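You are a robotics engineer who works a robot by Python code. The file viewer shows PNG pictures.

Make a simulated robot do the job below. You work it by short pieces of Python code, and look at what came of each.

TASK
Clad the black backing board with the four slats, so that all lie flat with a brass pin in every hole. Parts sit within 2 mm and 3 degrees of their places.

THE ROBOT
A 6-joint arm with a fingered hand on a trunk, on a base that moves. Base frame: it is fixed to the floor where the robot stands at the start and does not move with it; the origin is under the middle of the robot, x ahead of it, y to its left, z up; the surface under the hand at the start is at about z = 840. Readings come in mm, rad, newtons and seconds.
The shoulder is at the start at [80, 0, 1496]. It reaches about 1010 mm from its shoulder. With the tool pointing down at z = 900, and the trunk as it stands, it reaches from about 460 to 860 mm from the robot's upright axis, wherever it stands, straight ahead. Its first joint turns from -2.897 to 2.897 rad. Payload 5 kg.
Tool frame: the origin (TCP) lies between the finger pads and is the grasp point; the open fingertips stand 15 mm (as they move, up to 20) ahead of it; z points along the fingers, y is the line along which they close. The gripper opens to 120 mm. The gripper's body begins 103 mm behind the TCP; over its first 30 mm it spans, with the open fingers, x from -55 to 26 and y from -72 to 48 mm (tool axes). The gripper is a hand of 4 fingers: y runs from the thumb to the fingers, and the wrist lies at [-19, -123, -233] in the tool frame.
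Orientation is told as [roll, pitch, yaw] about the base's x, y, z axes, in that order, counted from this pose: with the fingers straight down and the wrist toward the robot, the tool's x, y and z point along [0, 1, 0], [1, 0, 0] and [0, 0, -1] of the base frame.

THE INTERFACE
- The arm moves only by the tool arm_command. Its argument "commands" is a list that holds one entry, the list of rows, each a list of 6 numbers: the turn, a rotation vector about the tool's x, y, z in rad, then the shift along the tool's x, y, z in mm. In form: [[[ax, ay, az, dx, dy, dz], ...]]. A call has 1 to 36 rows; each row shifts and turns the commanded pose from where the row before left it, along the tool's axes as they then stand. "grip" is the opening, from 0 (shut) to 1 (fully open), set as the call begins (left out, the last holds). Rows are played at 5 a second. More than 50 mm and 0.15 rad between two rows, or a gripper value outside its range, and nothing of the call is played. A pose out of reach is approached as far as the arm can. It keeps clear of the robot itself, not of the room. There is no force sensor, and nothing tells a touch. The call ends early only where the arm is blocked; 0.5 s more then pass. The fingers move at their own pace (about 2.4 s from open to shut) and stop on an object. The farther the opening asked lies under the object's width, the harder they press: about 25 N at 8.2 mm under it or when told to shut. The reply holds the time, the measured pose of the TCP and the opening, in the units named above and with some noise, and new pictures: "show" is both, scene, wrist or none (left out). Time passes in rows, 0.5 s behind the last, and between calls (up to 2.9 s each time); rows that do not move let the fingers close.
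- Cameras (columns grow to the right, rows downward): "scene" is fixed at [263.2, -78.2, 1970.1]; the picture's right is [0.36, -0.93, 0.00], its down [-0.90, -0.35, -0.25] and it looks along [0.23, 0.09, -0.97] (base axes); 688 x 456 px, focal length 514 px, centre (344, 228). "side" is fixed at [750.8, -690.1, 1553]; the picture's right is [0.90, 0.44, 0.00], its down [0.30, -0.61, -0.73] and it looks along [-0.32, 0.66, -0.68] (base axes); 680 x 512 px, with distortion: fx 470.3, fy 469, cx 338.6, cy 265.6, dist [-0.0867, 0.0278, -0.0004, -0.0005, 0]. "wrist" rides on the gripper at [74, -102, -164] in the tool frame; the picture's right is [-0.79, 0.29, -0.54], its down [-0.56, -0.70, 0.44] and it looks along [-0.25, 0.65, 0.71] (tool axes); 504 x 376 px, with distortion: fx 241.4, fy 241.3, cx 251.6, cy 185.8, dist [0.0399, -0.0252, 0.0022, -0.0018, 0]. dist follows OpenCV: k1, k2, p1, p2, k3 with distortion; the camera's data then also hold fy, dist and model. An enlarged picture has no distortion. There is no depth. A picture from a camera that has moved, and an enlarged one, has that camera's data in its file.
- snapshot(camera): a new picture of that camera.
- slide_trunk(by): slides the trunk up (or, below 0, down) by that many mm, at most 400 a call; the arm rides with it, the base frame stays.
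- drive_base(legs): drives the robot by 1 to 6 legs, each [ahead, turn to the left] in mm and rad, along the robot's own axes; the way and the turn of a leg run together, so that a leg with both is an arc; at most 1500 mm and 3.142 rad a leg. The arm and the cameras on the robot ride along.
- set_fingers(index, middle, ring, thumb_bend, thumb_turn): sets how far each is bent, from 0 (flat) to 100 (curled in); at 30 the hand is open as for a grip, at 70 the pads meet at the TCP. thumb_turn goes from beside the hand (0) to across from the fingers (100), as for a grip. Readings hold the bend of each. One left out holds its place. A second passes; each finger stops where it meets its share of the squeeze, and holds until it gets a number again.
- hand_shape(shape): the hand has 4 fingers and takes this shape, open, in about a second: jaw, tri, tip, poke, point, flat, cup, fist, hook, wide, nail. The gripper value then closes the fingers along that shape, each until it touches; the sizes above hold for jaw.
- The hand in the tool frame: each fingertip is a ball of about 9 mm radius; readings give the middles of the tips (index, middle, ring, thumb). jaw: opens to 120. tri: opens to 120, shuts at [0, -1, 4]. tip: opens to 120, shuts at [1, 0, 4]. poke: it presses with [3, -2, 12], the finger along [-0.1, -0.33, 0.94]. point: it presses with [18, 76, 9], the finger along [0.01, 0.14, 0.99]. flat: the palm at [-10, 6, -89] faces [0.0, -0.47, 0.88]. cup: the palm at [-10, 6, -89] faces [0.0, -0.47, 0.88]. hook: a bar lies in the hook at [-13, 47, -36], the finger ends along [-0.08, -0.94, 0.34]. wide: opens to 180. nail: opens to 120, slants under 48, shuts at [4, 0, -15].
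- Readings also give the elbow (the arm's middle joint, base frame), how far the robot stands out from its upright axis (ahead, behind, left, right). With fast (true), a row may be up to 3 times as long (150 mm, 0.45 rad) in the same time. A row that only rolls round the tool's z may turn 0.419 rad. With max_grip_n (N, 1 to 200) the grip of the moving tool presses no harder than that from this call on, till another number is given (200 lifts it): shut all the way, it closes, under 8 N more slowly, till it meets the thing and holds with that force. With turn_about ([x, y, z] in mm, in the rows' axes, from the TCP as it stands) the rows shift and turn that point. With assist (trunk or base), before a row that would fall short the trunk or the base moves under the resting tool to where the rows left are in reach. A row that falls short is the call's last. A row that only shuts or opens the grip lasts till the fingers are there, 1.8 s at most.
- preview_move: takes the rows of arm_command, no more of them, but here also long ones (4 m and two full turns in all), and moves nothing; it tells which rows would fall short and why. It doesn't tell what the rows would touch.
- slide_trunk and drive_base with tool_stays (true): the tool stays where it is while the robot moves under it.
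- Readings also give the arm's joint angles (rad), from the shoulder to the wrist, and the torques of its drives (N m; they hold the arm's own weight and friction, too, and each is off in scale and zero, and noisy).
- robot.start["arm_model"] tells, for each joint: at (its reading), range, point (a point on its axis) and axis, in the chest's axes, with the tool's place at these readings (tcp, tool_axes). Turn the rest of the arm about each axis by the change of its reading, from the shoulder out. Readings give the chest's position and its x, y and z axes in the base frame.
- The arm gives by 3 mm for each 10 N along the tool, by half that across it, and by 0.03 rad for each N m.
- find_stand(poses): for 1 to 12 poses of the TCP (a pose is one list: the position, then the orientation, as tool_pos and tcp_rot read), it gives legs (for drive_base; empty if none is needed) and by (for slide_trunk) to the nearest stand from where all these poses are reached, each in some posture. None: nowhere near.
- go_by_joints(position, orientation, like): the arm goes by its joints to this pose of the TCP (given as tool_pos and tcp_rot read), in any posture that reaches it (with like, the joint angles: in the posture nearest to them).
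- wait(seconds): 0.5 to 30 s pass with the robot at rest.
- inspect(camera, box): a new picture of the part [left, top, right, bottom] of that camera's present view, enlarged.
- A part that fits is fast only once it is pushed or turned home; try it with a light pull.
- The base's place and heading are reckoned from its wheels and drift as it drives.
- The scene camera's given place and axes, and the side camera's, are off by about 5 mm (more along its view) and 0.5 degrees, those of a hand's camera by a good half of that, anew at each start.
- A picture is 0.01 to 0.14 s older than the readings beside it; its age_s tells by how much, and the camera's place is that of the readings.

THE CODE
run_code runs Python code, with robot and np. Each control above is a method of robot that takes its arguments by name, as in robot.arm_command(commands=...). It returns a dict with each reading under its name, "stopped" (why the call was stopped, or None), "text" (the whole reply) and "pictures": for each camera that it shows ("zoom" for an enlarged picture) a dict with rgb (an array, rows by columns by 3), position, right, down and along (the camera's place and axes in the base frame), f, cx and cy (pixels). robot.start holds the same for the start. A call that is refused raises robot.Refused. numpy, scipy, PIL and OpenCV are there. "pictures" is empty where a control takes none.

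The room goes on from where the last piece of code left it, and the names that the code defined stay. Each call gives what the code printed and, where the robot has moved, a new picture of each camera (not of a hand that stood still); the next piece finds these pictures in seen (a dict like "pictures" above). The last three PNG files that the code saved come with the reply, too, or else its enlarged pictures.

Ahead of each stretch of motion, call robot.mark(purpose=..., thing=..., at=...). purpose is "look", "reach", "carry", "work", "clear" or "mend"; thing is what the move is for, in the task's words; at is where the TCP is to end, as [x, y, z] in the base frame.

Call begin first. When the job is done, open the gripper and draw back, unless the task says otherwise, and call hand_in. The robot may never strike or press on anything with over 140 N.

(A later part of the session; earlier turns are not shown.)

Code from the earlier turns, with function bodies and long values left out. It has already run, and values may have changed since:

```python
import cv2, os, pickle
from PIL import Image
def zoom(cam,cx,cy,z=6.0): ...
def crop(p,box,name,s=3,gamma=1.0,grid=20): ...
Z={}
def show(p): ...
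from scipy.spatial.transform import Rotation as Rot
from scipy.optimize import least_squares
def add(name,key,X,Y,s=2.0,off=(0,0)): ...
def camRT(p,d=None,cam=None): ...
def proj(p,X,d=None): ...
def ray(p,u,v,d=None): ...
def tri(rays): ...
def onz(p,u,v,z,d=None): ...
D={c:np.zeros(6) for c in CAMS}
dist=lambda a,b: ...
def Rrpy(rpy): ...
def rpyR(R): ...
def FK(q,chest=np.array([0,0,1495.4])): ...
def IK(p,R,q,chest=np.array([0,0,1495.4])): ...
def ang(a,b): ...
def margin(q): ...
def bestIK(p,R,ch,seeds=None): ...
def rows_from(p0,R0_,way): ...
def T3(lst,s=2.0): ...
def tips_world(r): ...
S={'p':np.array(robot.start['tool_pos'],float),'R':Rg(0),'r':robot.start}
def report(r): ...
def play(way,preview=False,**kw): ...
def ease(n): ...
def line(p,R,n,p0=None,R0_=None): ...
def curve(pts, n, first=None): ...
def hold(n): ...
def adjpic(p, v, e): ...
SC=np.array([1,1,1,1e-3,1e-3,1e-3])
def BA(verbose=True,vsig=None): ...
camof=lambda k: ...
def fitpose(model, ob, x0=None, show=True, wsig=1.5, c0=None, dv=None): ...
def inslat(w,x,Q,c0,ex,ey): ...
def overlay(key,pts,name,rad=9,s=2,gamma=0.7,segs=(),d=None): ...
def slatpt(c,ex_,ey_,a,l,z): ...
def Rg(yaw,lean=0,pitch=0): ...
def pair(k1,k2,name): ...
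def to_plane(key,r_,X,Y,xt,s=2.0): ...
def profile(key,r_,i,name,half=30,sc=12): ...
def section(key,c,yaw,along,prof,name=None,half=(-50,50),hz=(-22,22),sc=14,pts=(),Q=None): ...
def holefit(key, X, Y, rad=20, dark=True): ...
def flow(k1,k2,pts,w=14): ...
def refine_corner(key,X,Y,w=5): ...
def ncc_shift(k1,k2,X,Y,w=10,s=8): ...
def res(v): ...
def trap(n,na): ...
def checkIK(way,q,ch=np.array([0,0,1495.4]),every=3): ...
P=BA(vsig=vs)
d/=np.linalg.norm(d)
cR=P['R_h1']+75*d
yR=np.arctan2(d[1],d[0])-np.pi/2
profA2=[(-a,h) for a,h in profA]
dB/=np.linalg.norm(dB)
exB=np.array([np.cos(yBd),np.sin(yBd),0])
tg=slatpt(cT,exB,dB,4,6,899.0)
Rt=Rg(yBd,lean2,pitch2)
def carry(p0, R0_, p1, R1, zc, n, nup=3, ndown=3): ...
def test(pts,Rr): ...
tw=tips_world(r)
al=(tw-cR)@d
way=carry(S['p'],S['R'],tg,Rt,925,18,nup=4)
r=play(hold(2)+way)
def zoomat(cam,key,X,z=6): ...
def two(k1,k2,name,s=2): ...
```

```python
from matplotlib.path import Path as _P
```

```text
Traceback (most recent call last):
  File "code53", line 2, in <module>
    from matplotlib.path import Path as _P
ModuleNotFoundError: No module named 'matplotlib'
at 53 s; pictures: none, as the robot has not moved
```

```python
TH=15.8
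def mkmodel(w,lip,tongue,holes):
    h=w/2; pr=[(-h,0),(h,0)]
    pr+=[(h,-8.1),(h+7,-8.1),(h+7,-TH)] if tongue else [(h,-TH)]
    pr+=[(-h,-TH),(-h,-7.6),(-h-7,-7.6),(-h-7,-2.05),(-h,-2.05)] if lip else [(-h,-TH)]
    return {'prof':np.array(pr,float),'holes':holes,'w':w}
MOD={'A':mkmodel(np.linalg.norm(P['A_c1']-P['A_c2']),0,1,(135,-75)),'B':mkmodel(42.5,1,1,(60,-140)),'G':mkmodel(32.2,1,1,(145,-120)),'D':mkmodel(36.7,1,0,(95,-45))}
print(MOD['A']['w'],np.linalg.norm(P['B_c1']-P['B_c2']),np.linalg.norm(P['D_c1']-P['D_c2']))
def inpoly(pr,a,u):
    ins=np.zeros(a.shape,bool)
    for (x1,y1),(x2,y2) in zip(pr,np.roll(pr,-1,0)):
        if y1!=y2: ins^=((y1>u)!=(y2>u))&(a<(x2-x1)*(u-y1)/(y2-y1)+x1)
    return ins
def samples(m):
    pr=m['prof']; X=[];T=[];Wt=[]
    for a,u in pr:
        for l in np.arange(-166,167,4.): X.append((a,l,u));T.append((0,1,0));Wt.append(0.5)
    for l in (-170,170):
        for p,q in zip(pr,np.roll(pr,-1,0)):
            n=np.linalg.norm(q-p); t=(q-p)/n
            for s_ in np.arange(1.5,n-1,1.5): X.append((*(p+t*s_)[:1],l,(p+t*s_)[1]));T.append((t[0],0,t[1]));Wt.append(1)
    for l in m['holes']:
        for th in np.linspace(0,2*np.pi,36,endpoint=False): X.append((4.5*np.cos(th),l+4.5*np.sin(th),0));T.append((-np.sin(th),np.cos(th),0));Wt.append(1.5)
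    return np.array(X,float),np.array(T,float),np.array(Wt)
def poseRT(x): return Rot.from_euler('yxz',[x[4],x[3],x[5]]).as_matrix(),np.array(x[:3])   # x: centre of top, pitch (left end up), roll (far side down), yaw
def edgefit(name,keys,x0,search=(5,3,2,2),draw=None,prior=None,wadj=True):
    m=MOD[name]; X,T,Wt=samples(m); x=np.concatenate([x0,np.zeros(6)]); 
    ims={k:cv2.GaussianBlur((Z[k]['rgb'].astype(np.float32)/255)**0.7*255,(0,0),0.6) for k in keys}
    dd=lambda k,x:D[camof(k)]+(x[6:]*SC if k[0]=='w' else 0)
    for sr in search:
        Q,t=poseRT(x); meas=[]
        for k in keys:
            d=dd(k,x); C=camRT(Z[k],d)[1]; Cl=Q.T@(C-t); v=Cl-X; v/=np.linalg.norm(v,axis=1)[:,None]
            vis=np.ones(len(X),bool)
            for s_ in np.concatenate([np.arange(0.4,4,0.4),np.arange(4,40,1.5)]):
                q=X+v*s_; vis&=~(inpoly(m['prof'],q[:,0],q[:,2])&(np.abs(q[:,1])<170))
            uv=proj(Z[k],t+X@Q.T,d); u2=proj(Z[k],t+(X+0.1*T)@Q.T,d); tt=u2-uv; tt/=np.linalg.norm(tt,axis=1)[:,None]; nn=np.stack([-tt[:,1],tt[:,0]],1)
            H,W=ims[k].shape[:2]; vis&=(uv[:,0]>8)&(uv[:,0]<W-8)&(uv[:,1]>8)&(uv[:,1]<H-8)&((t+X@Q.T-C)@camRT(Z[k],d)[0][2]>20)
            I=np.nonzero(vis)[0]
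            if not len(I): continue
            off=np.arange(-sr-0.75,sr+0.76,0.25); prof=0
            for j in (-1,0,1):
                pp=(uv[I,None]-0.5+j*tt[I,None]+off[None,:,None]*nn[I,None]).astype(np.float32)
                prof=prof+cv2.remap(ims[k],pp[...,0],pp[...,1],cv2.INTER_LINEAR)/3
            g=np.linalg.norm(prof[:,4:]-prof[:,:-4],axis=2); o=off[2:-2]; j=g.argmax(1); gm=g.max(1)
            teal=((prof[...,1]-prof[...,0])>6).any(1) if name!='G' else ((prof[...,1]-prof[...,0]>12)&(prof[...,2]-prof[...,1]<8)).any(1)
            if name!='G': teal|=~((prof[...,0]-prof[...,2])>6).any(1)
            ok=(gm>9)&(j>0)&(j<len(o)-1)&~teal
            meas.append((k,I[ok],uv[I[ok]]+o[j[ok],None]*nn[I[ok]],nn[I[ok]]))
        def res(x):
            Q,t=poseRT(x); out=[((proj(Z[k],t+X[I]@Q.T,dd(k,x))-q)*n).sum(1)*Wt[I] for k,I,q,n in meas]
            out.append(x[6:]/np.array([1,1,1,3,3,3.])*0.5)
            if prior is not None: out.append(prior(x))
            return np.concatenate(out)
        s=least_squares(res,x,loss='cauchy',f_scale=0.4,x_scale=[1,1,1,.005,.03,.005,1,1,1,1,1,1]); x=s.x
    Q,t=poseRT(x)
    print(name,'centre',t,'pitch %.2f roll %.2f yaw %.2f deg'%tuple(np.degrees(x[3:6])),'n',[len(q[1]) for q in meas],'med res %.2f'%np.median(np.abs(s.fun)),'wadj',x[6:])
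    if draw:
        out=[]
        for k,I,q,n in meas:
            im=cv2.resize(ims[k].clip(0,255).astype(np.uint8),None,fx=2,fy=2,interpolation=cv2.INTER_CUBIC)
            for p_ in proj(Z[k],t+X[I]@Q.T,dd(k,x))*2-0.5: cv2.circle(im,tuple(np.round(p_*16).astype(int).tolist()),14,(255,255,0),-1,cv2.LINE_AA,4)
            out.append(cv2.resize(im,(900,int(900*im.shape[0]/im.shape[1])),interpolation=cv2.INTER_AREA))
        Hh=max(o_.shape[0] for o_ in out); out=[np.pad(o_,((0,Hh-o_.shape[0]),(0,0),(0,0))) for o_ in out]
        if len(out)%2: out.append(out[0]*0)
        Image.fromarray(np.vstack([np.hstack(out[i:i+2]) for i in range(0,len(out),2)])).save(draw)
    return x[:6]
ROW={'A':'4','B':'3','G':'2','D':'1'}
def holes_vs_pins(name,x,show=True):
    Q,t=poseRT(x); out=[]
    for l,sd in zip(MOD[name]['holes'],'LR'):
        hb=t+Q@np.array([0,l,-TH]); e=hb-P['p'+ROW[name]+sd]; out.append(e)
        if show: print(' hole',sd,'bottom minus pin top: across %.2f along %.2f up %.2f'%(e@exB,e@dB,e[2]))
    return np.array(out)
def ptfit(name,ob,x0):
    def res(x):
        Q,t=poseRT(x); return np.concatenate([proj(Z[k],t+Q@np.array(p,float),D[camof(k)])-[u,v] for p,k,u,v in ob])
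    s=least_squares(res,x0); print('pt res',np.round(s.fun,1)); return s.x
h=MOD['A']['w']/2
ob=[((0,135,0),'c16_p4L',200+743/5,100+604/5),((-h,170,0),'c16_p4L',200+190/5,100+701/5),((h,170,0),'c16_p4L',200+345/5,100+217/5),
((h,-170,0),'c16_p4R',310+1268/4,200+272/4),((-h,-170,0),'c16_p4R',310+1171/4,200+677/4),((0,-75,0),'s16_p4R',120+842/4,210+138/4),((-h,-170,0),'s16_p4R',120+90/4,210+946/4),((h,-170,0),'s16_p4R',120+526/4,210+1089/4),
((-h,170,0),'s16_p4L',334,182),((h,170,0),'s16_p4L',422.5,205)]
x=ptfit('A',ob,np.array([424,-95,906,0,0,0.1])); print(x[:3],np.degrees(x[3:])); holes_vs_pins('A',x)
x=edgefit('A',['c16_p4L','c16_p4R','s16_p4L','s16_p4R'],x,search=(3,2,2),draw='a.png'); holes_vs_pins('A',x)
xw=edgefit('A',['c16_p4L','c16_p4R','s16_p4L','s16_p4R','w16_p4L','w16_p4R'],x,search=(8,4,2,2)); holes_vs_pins('A',xw);
```

```text
35.4512548029336 42.58917189404898 36.84817054040681
pt res [ 0.6 -0.3  0.4 -0.4  0.5  1.1 -0.6  1.  -0.2 -0.8  0.5  0.1  0.6 -0.3 -0.5 -0.2  0.1  0.2 -0.2 -0.5]
[422.96 -97.4  906.55] [0.32 0.59 4.44]
 hole L bottom minus pin top: across 2.09 along -1.77 up 5.28
 hole R bottom minus pin top: across -3.12 along -1.28 up 4.18
A centre [422.94 -97.48 906.73] pitch 0.42 roll 0.46 yaw 4.41 deg n [208, 179, 102, 220] med res 0.31 wadj [0. 0. 0. 0. 0. 0.]
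 hole L bottom minus pin top: across 2.16 along -1.82 up 5.69
 hole R bottom minus pin top: across -3.16 along -1.33 up 4.23
A centre [422.93 -97.48 906.72] pitch 0.41 roll 0.32 yaw 4.41 deg n [208, 179, 102, 222, 124, 102] med res 0.27 wadj [ 2.63 -0.62  0.76  0.72  3.    1.41]
 hole L bottom minus pin top: across 2.19 along -1.82 up 5.68
 hole R bottom minus pin top: across -3.13 along -1.33 up 4.23
at 53 s; pictures: a.png
```

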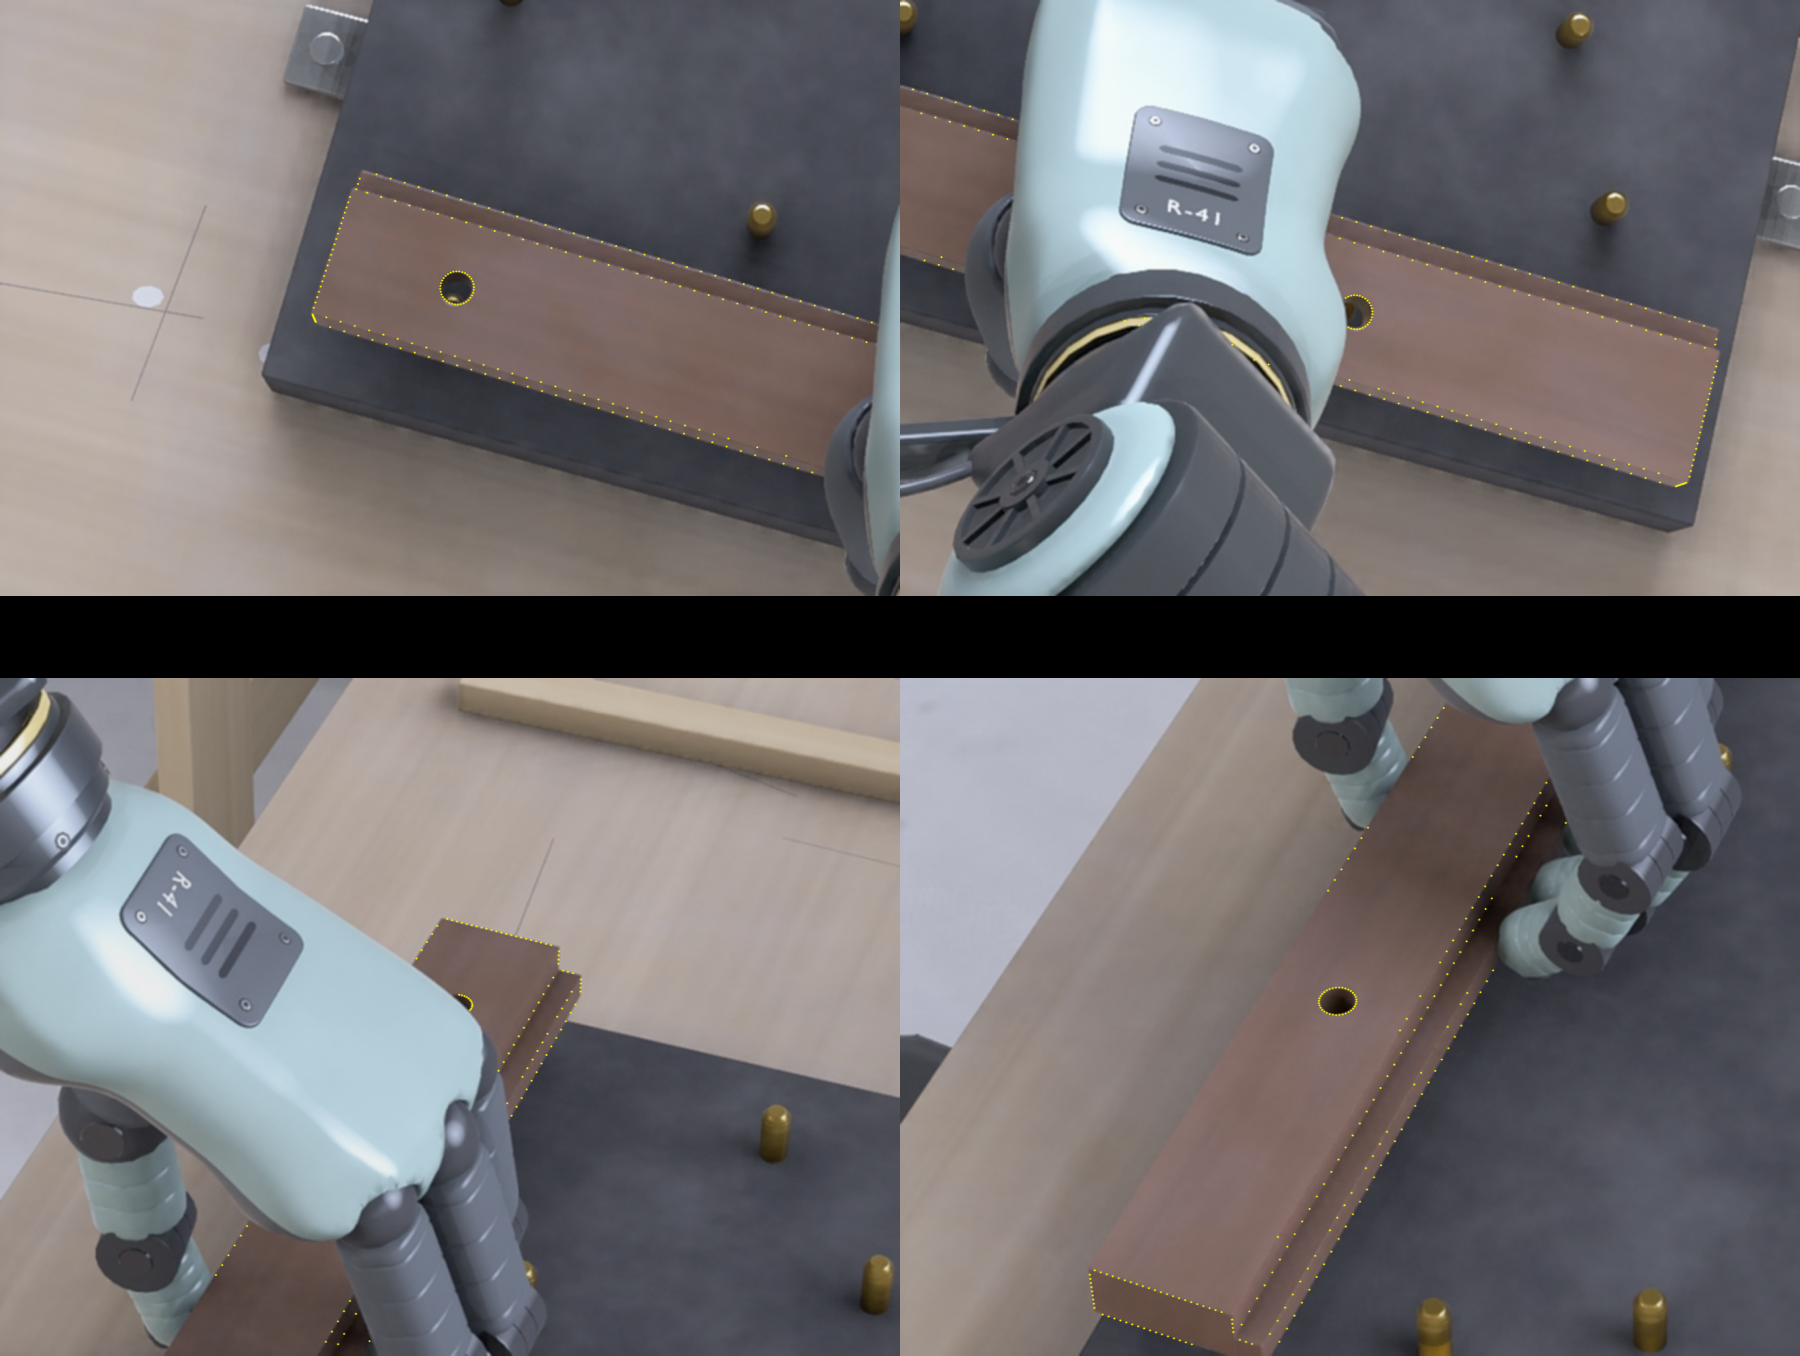

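```python
def goal(name,up,roll=0.0):
    pl,pr=P['p'+ROW[name]+'L'],P['p'+ROW[name]+'R']; d=(pl-pr); yw=np.arctan2(d[1],d[0])-np.pi/2
    g=np.array([0,0,0,0,roll,yw]); Q,_=poseRT(g); hl,hr=MOD[name]['holes']
    g[:3]=(pl+pr)/2+[0,0,up]-Q@np.array([0,(hl+hr)/2,-TH]); return g
def align(x,g):
    Q,t=poseRT(x); Qg,tg_=poseRT(g); dQ=Qg@Q.T
    return tg_+dQ@(S['p']-t),dQ@S['R']
def look(name,tag,x0,draw=None,search=(6,3,2,2),cams=('scene','side')):
    Q,t=poseRT(x0); keys=[]
    for cam in cams:
        for sd,l in (('L',115),('R',-115)):
            k='%s%s_%s'%(cam[0] if cam!='scene' else 'c',tag,sd); zoomat(cam,k,t+Q@np.array([0,l,0.]),6 if cam!='wrist' else 3); keys.append(k)
    return edgefit(name,keys,x0,search=search,draw=draw)
g=goal('A',1.5); p1,R1=align(x,g); print(p1-S['p'],np.degrees(Rot.from_matrix(R1@S['R'].T).as_rotvec()))
r=play(line(p1,R1,3))
x=look('A','17',g,draw='a.png'); holes_vs_pins('A',x);
```

```text
[ 0.81  1.85 -3.26] [-0.37 -0.5   1.45]
t 53.5 stopped None pos [427.2, -87.7, 895.1] rot [0.039, 0.032, 0.12] w 36.4
  meas-cmd [-0.86 -0.45 -0.64] mrad [-3.5  -0.53 -7.27]
  tips [[7.9, 26.7, 5.0], [-13.8, 26.0, 4.3], [-34.8, 24.8, 0.8], [0.3, -30.1, 3.7]] bend [59.0, 59.0, 60.0, 56.0, 100.0]
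  q [0.504, -0.267, 0.0, 2.063, 0.386, -1.314, -0.618] tau [0.88, 8.39, 3.11, 12.48, 1.12, 0.95, -0.12] chest [0.3, -0.0, 1496.1] base [-5.1, -1.6, 0.006]
A centre [423.53 -95.09 904.01] pitch 0.10 roll -0.09 yaw 5.45 deg n [207, 163, 99, 221] med res 0.36 wadj [0. 0. 0. 0. 0. 0.]
 hole L bottom minus pin top: across 0.69 along 0.45 up 2.23
 hole R bottom minus pin top: across -0.81 along 0.88 up 1.92
at 54 s; pictures: scene, wrist, side, a.png
```

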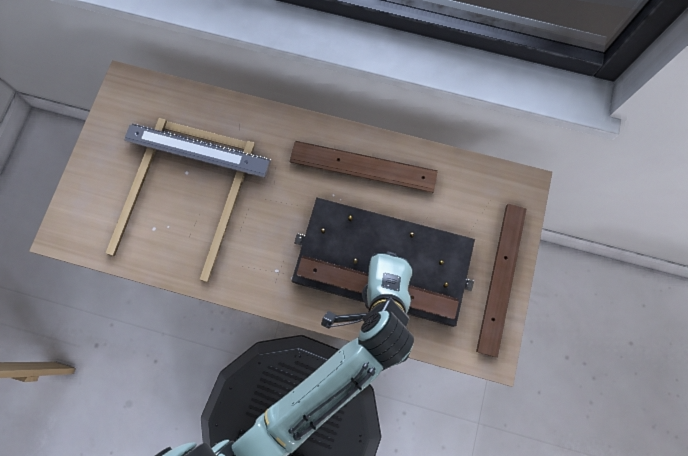

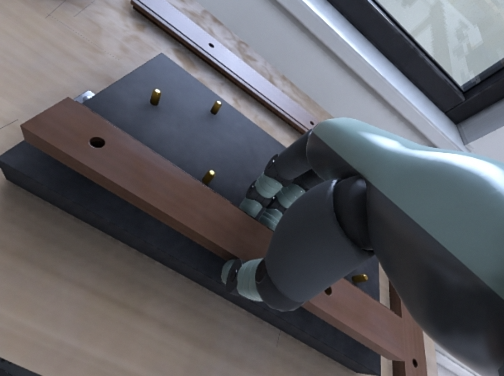

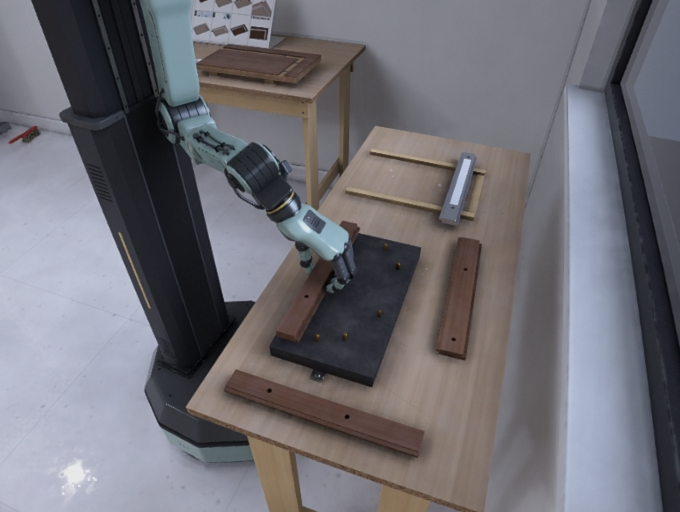

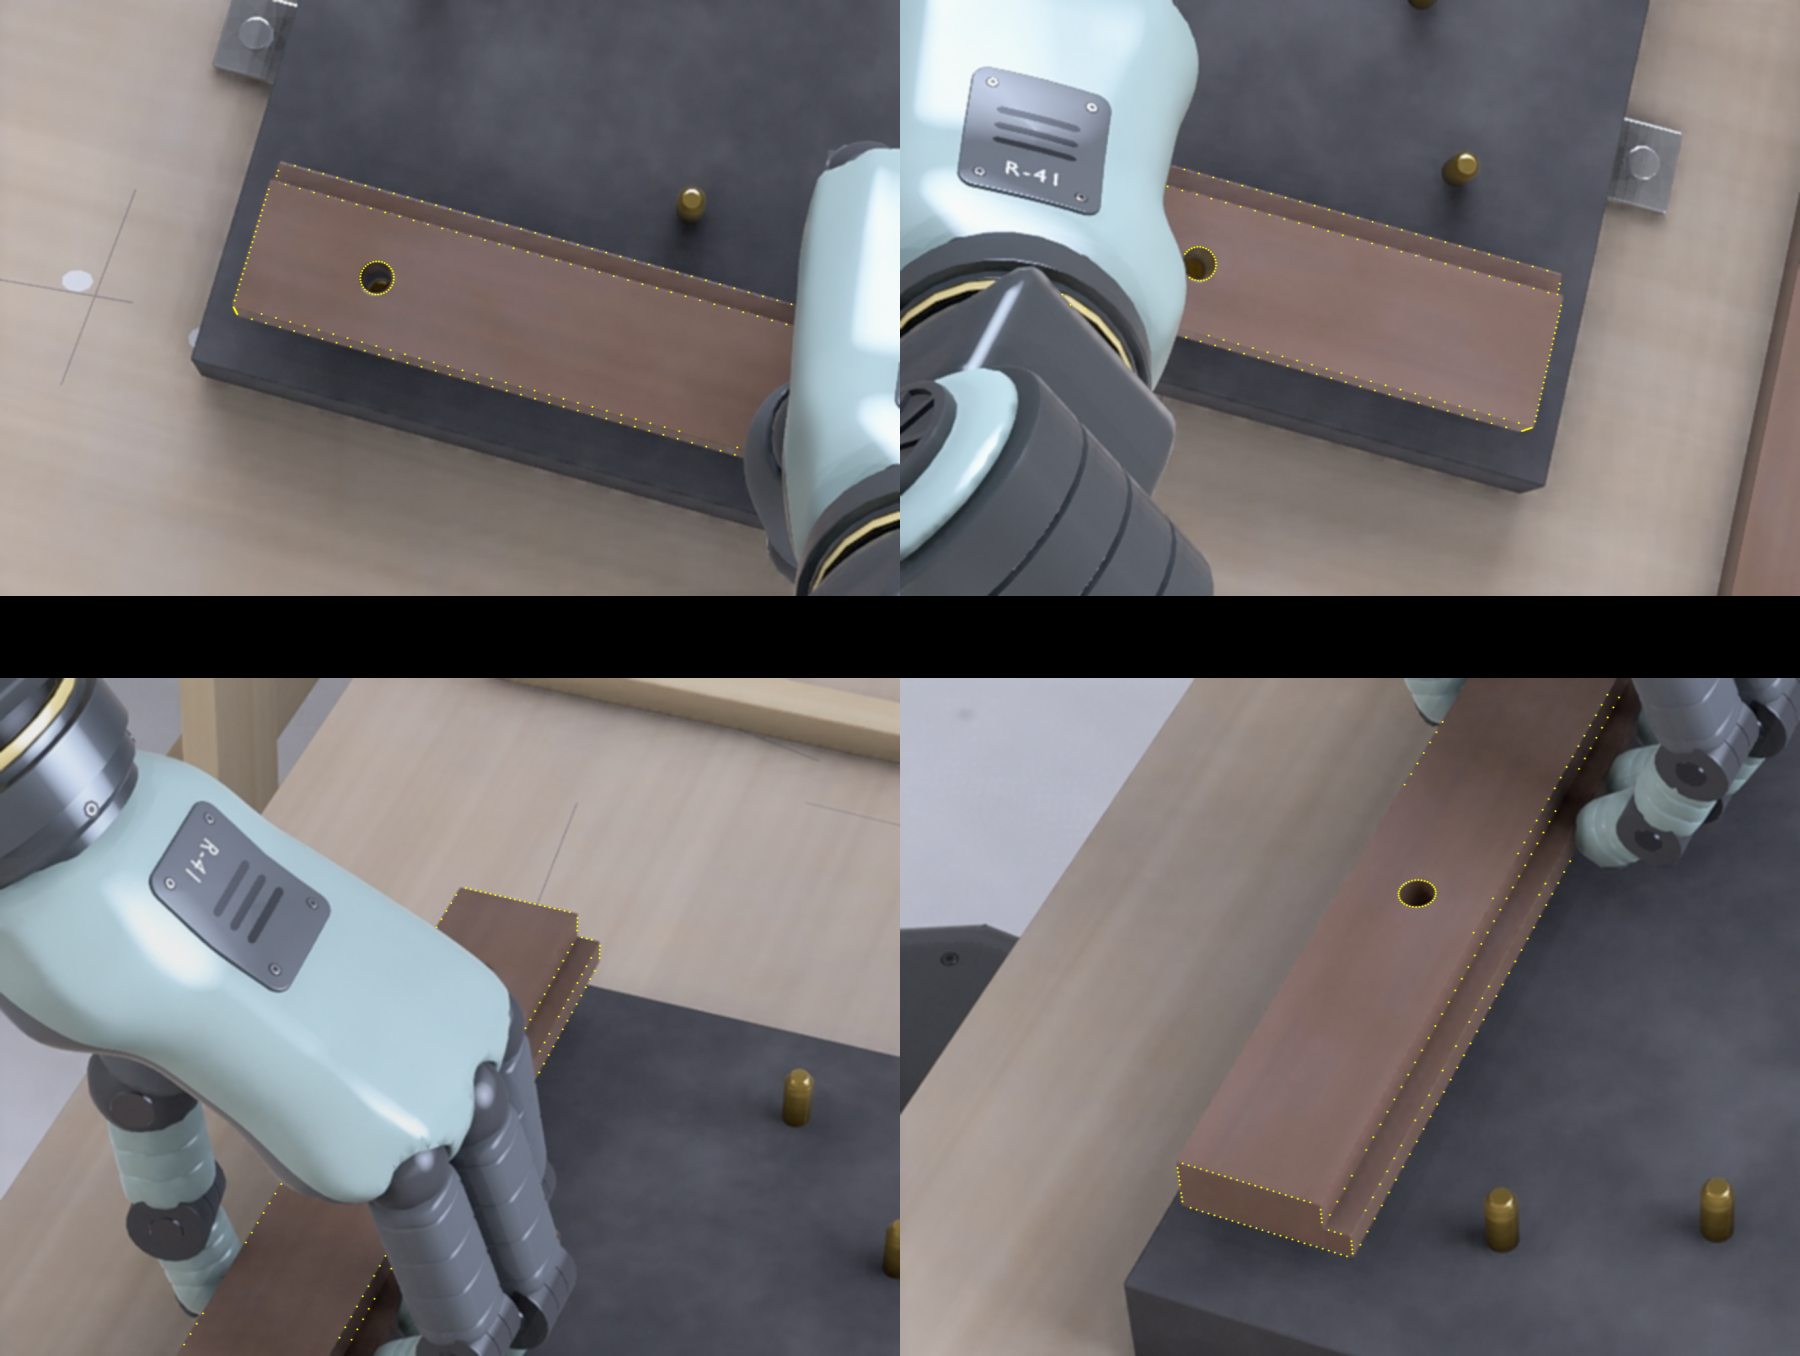

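```python
g=goal('A',0.5); p1,R1=align(x,g)
way=[(p1,R1)]+[(p1-[0,0,h],R1) for h in (1.5,3.5,5.5,7.5)]
r=play(way)
x=look('A','18',goal('A',-7),draw='a.png'); holes_vs_pins('A',x);
```

```text
t 55.0 stopped None pos [428.1, -88.4, 886.9] rot [0.038, 0.032, 0.13] w 36.2
  meas-cmd [-0.25 -0.56  0.21] mrad [-2.56 -2.02 -4.41]
  tips [[7.9, 26.7, 5.0], [-13.4, 25.3, 4.9], [-36.1, 24.8, 0.8], [0.3, -30.1, 3.7]] bend [59.0, 59.0, 60.0, 56.0, 100.0]
  q [0.508, -0.267, 0.0, 2.037, 0.393, -1.293, -0.637] tau [1.09, 8.26, 2.96, 12.28, 1.37, 1.0, -0.24] chest [0.2, -0.1, 1496.1] base [-5.1, -1.6, 0.006]
A centre [423.94 -95.77 895.61] pitch -0.04 roll 0.09 yaw 5.98 deg n [212, 167, 83, 255] med res 0.36 wadj [0. 0. 0. 0. 0. 0.]
 hole L bottom minus pin top: across -0.25 along -0.31 up -6.49
 hole R bottom minus pin top: across 0.17 along 0.11 up -6.30
at 55 s; pictures: scene, wrist, side, a.png
```

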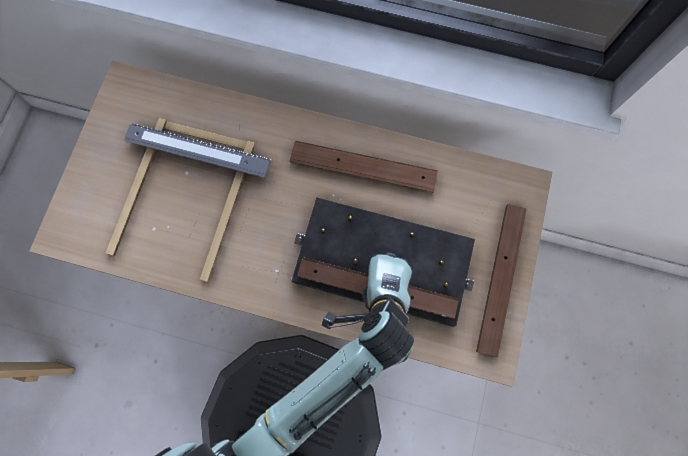

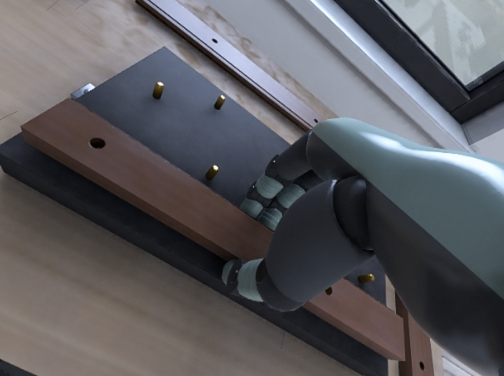

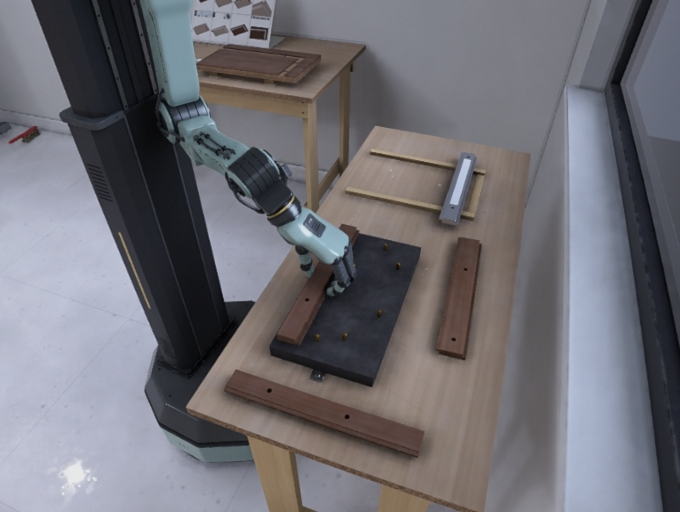

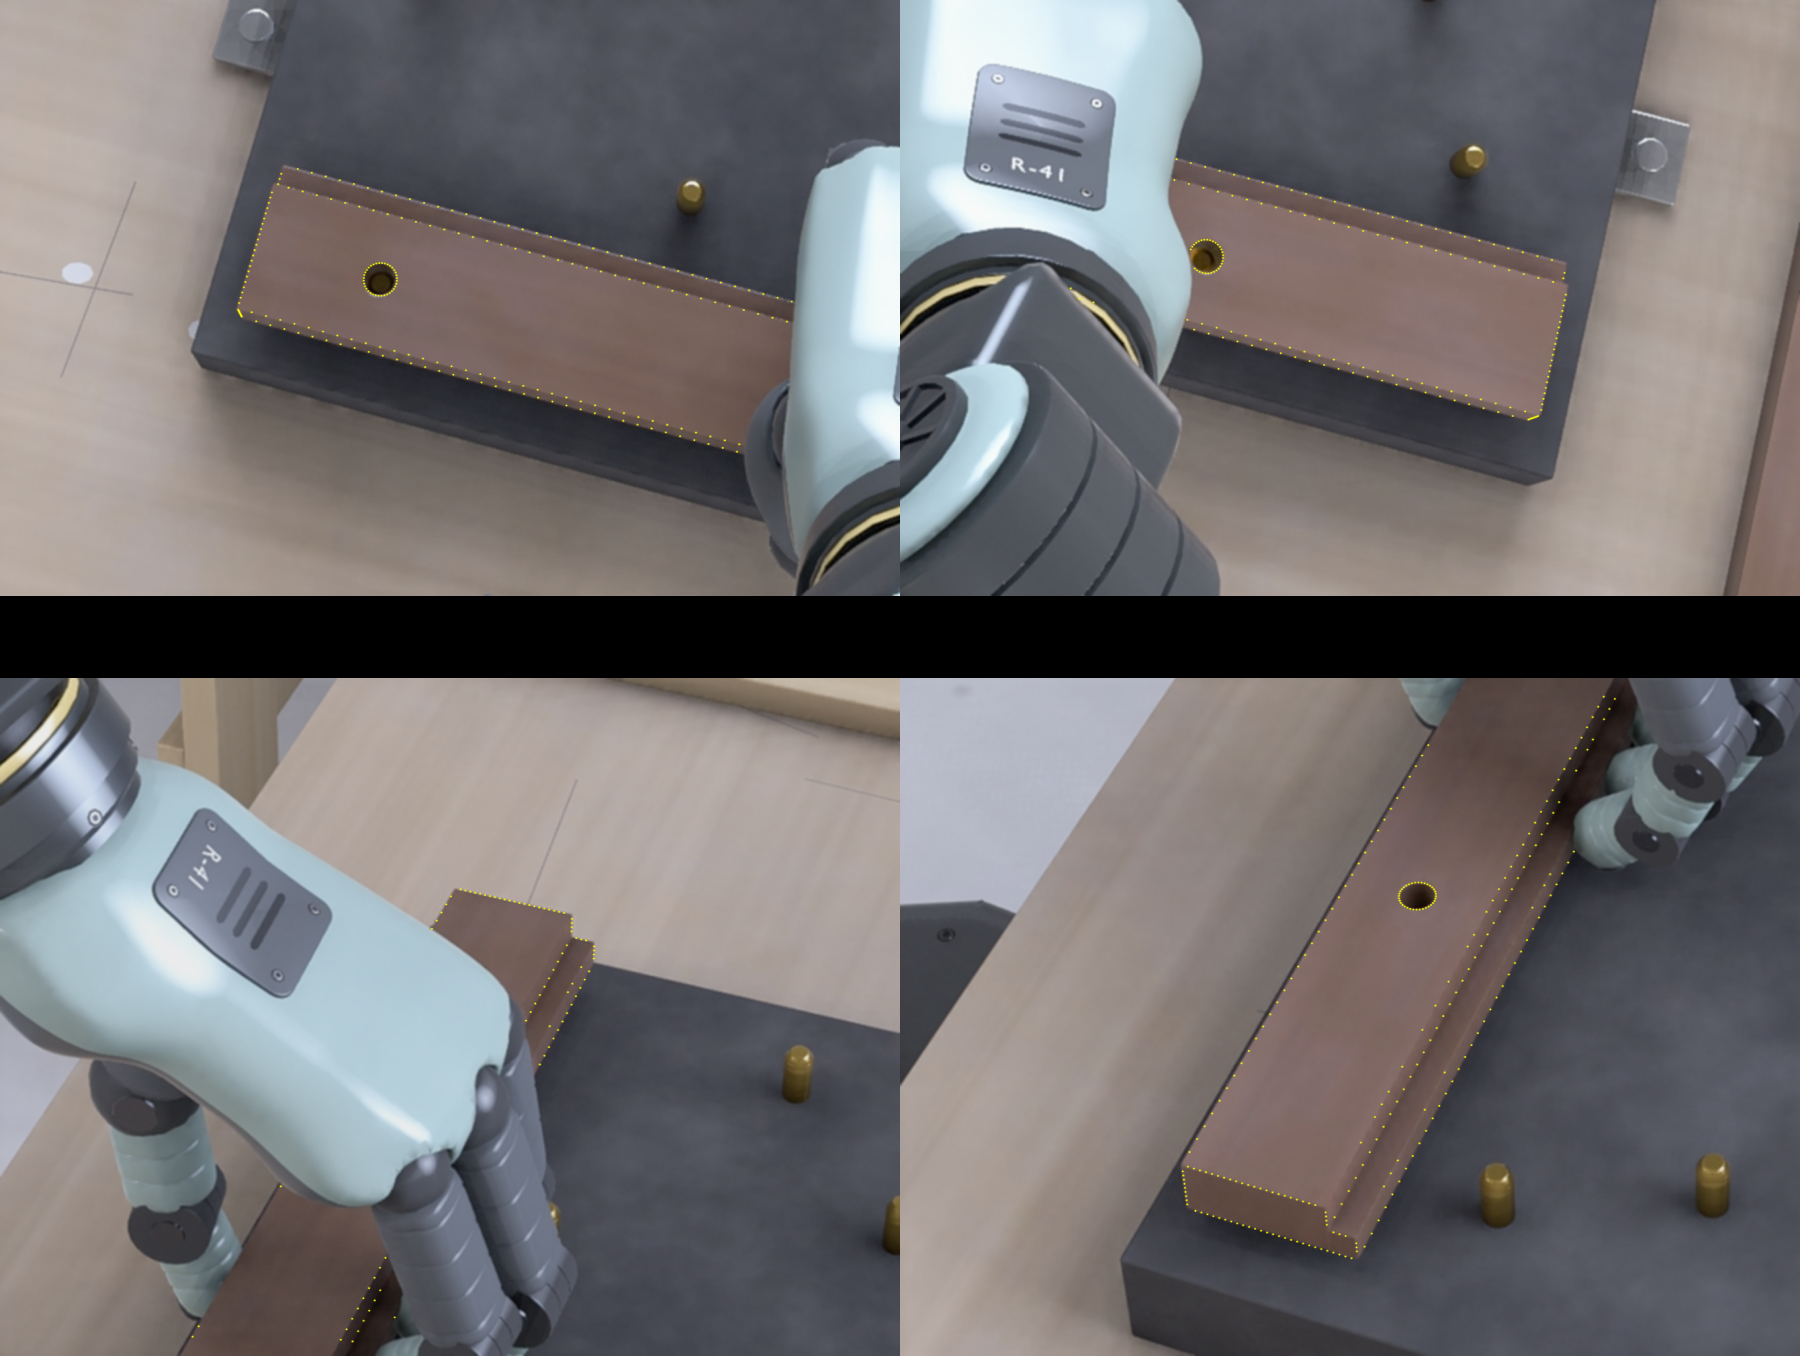

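```python
robot.mark(purpose='clear',thing='first slat (dark, tongue only)',at=[float(S['p'][0]),float(S['p'][1]),float(S['p'][2])])
r=play(hold(2),grip=0.44)
x=look('A','19',goal('A',-16.2),draw='a.png',search=(8,4,2,2)); holes_vs_pins('A',x); print('board top',P['bc_FL'][2],'pin top',P['p4L'][2])
```

```text
t 56.5 stopped None pos [428.3, -88.4, 887.0] rot [0.038, 0.032, 0.13] w 54.4
  meas-cmd [-0.05 -0.56  0.31] mrad [-2.56 -2.02 -4.41]
  tips [[7.2, 35.4, 5.1], [-14.5, 37.2, 3.6], [-35.5, 35.6, 0.8], [-0.4, -37.1, 2.9]] bend [52.0, 52.0, 52.0, 51.0, 100.0]
  q [0.508, -0.267, 0.0, 2.037, 0.393, -1.293, -0.639] tau [1.84, 7.51, 3.55, 11.65, 1.17, 0.72, -0.03] chest [0.2, -0.0, 1496.1] base [-5.1, -1.6, 0.006]
A centre [424.23 -95.86 886.12] pitch 0.08 roll 0.75 yaw 5.79 deg n [207, 163, 90, 269] med res 0.37 wadj [0. 0. 0. 0. 0. 0.]
 hole L bottom minus pin top: across 0.28 along -0.39 up -15.71
 hole R bottom minus pin top: across 0.01 along 0.03 up -15.93
board top 869.865272535766 pin top 886.2184150954084
at 57 s; pictures: scene, wrist, side, a.png
```

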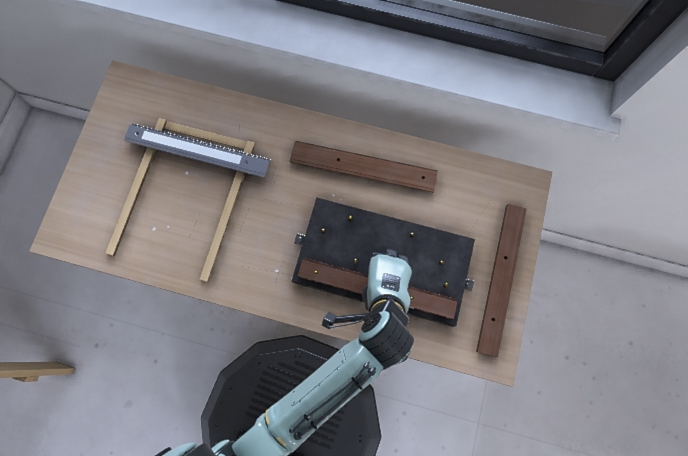

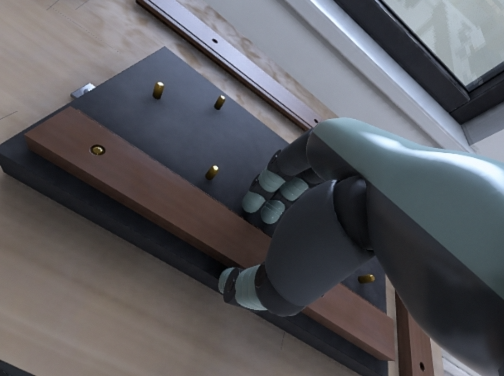

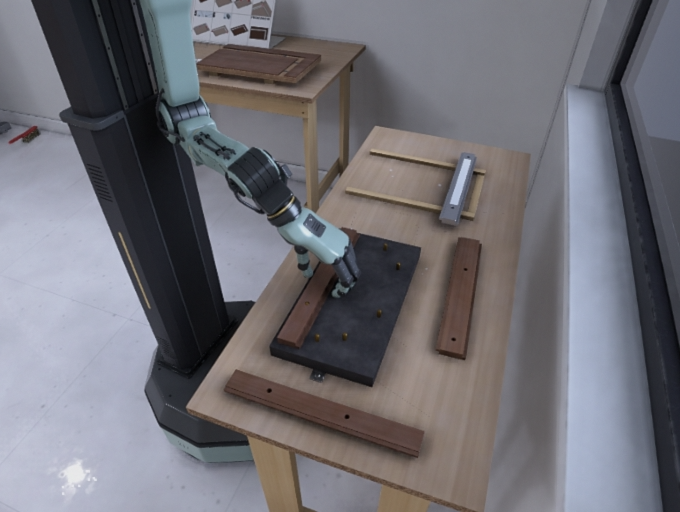

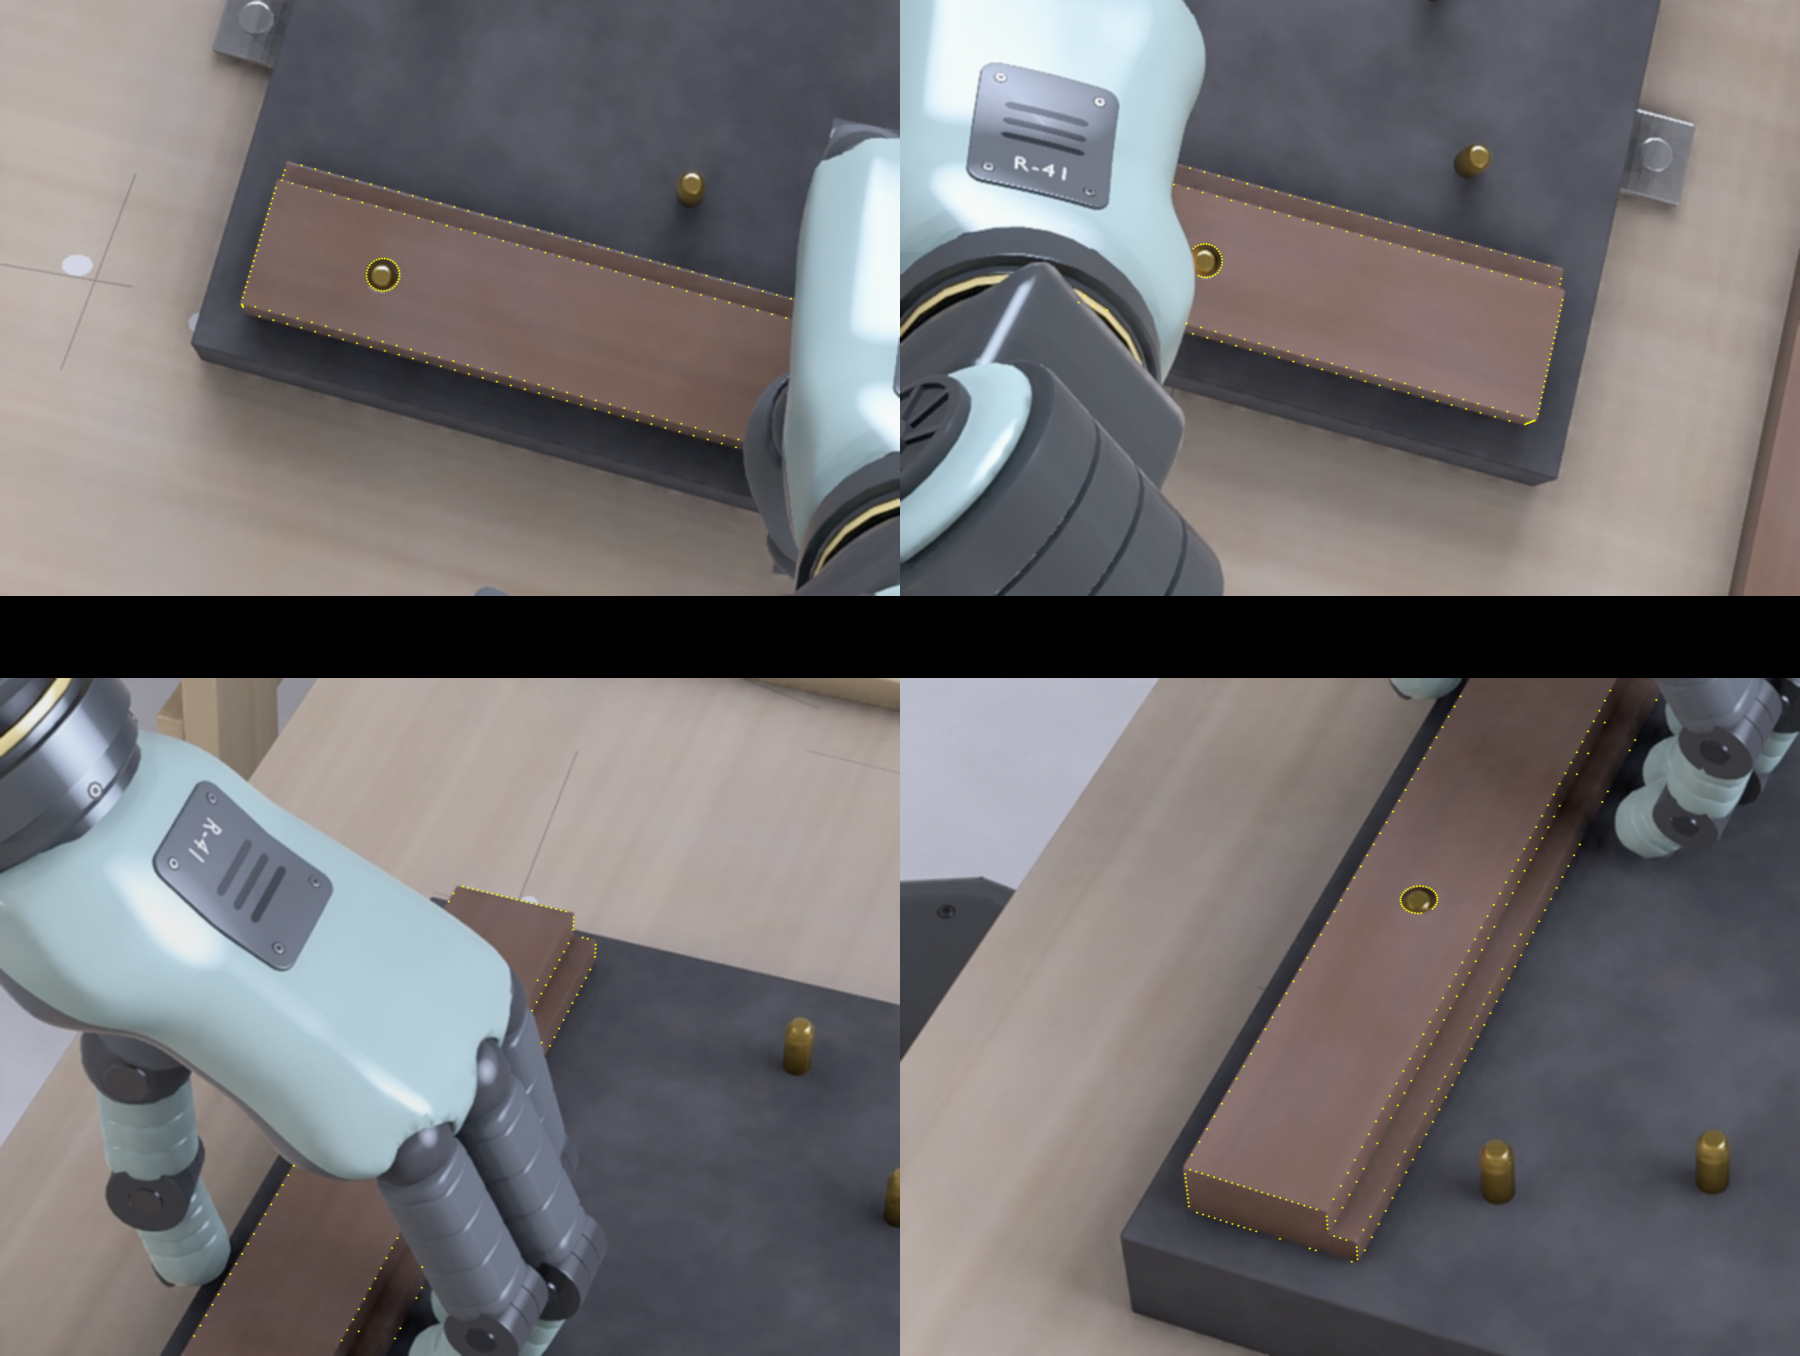

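```python
Z['c_e1']=zoom('scene',380,115,4); Z['s_e1']=zoom('side',545,290,4)
crop(Z['c_e1'],[0,0,688,456],'a.png',s=2,gamma=0.7,grid=40)
crop(Z['s_e1'],[0,0,680,513],'b.png',s=2,gamma=0.7,grid=40)
cB=np.mean([P['B_c%d'%i] for i in (1,2,3,4)],0); yB0=ang('B_h1','B_h2')-np.pi/2
xB=look('B','20',np.array([*cB,0,0,yB0]),search=(3,2,2))
```

```text
B centre [686.72  31.64 855.97] pitch 0.00 roll 0.48 yaw 8.62 deg n [312, 283, 347, 369] med res 0.36 wadj [0. 0. 0. 0. 0. 0.]
at 57 s; pictures: a.png, b.png
```

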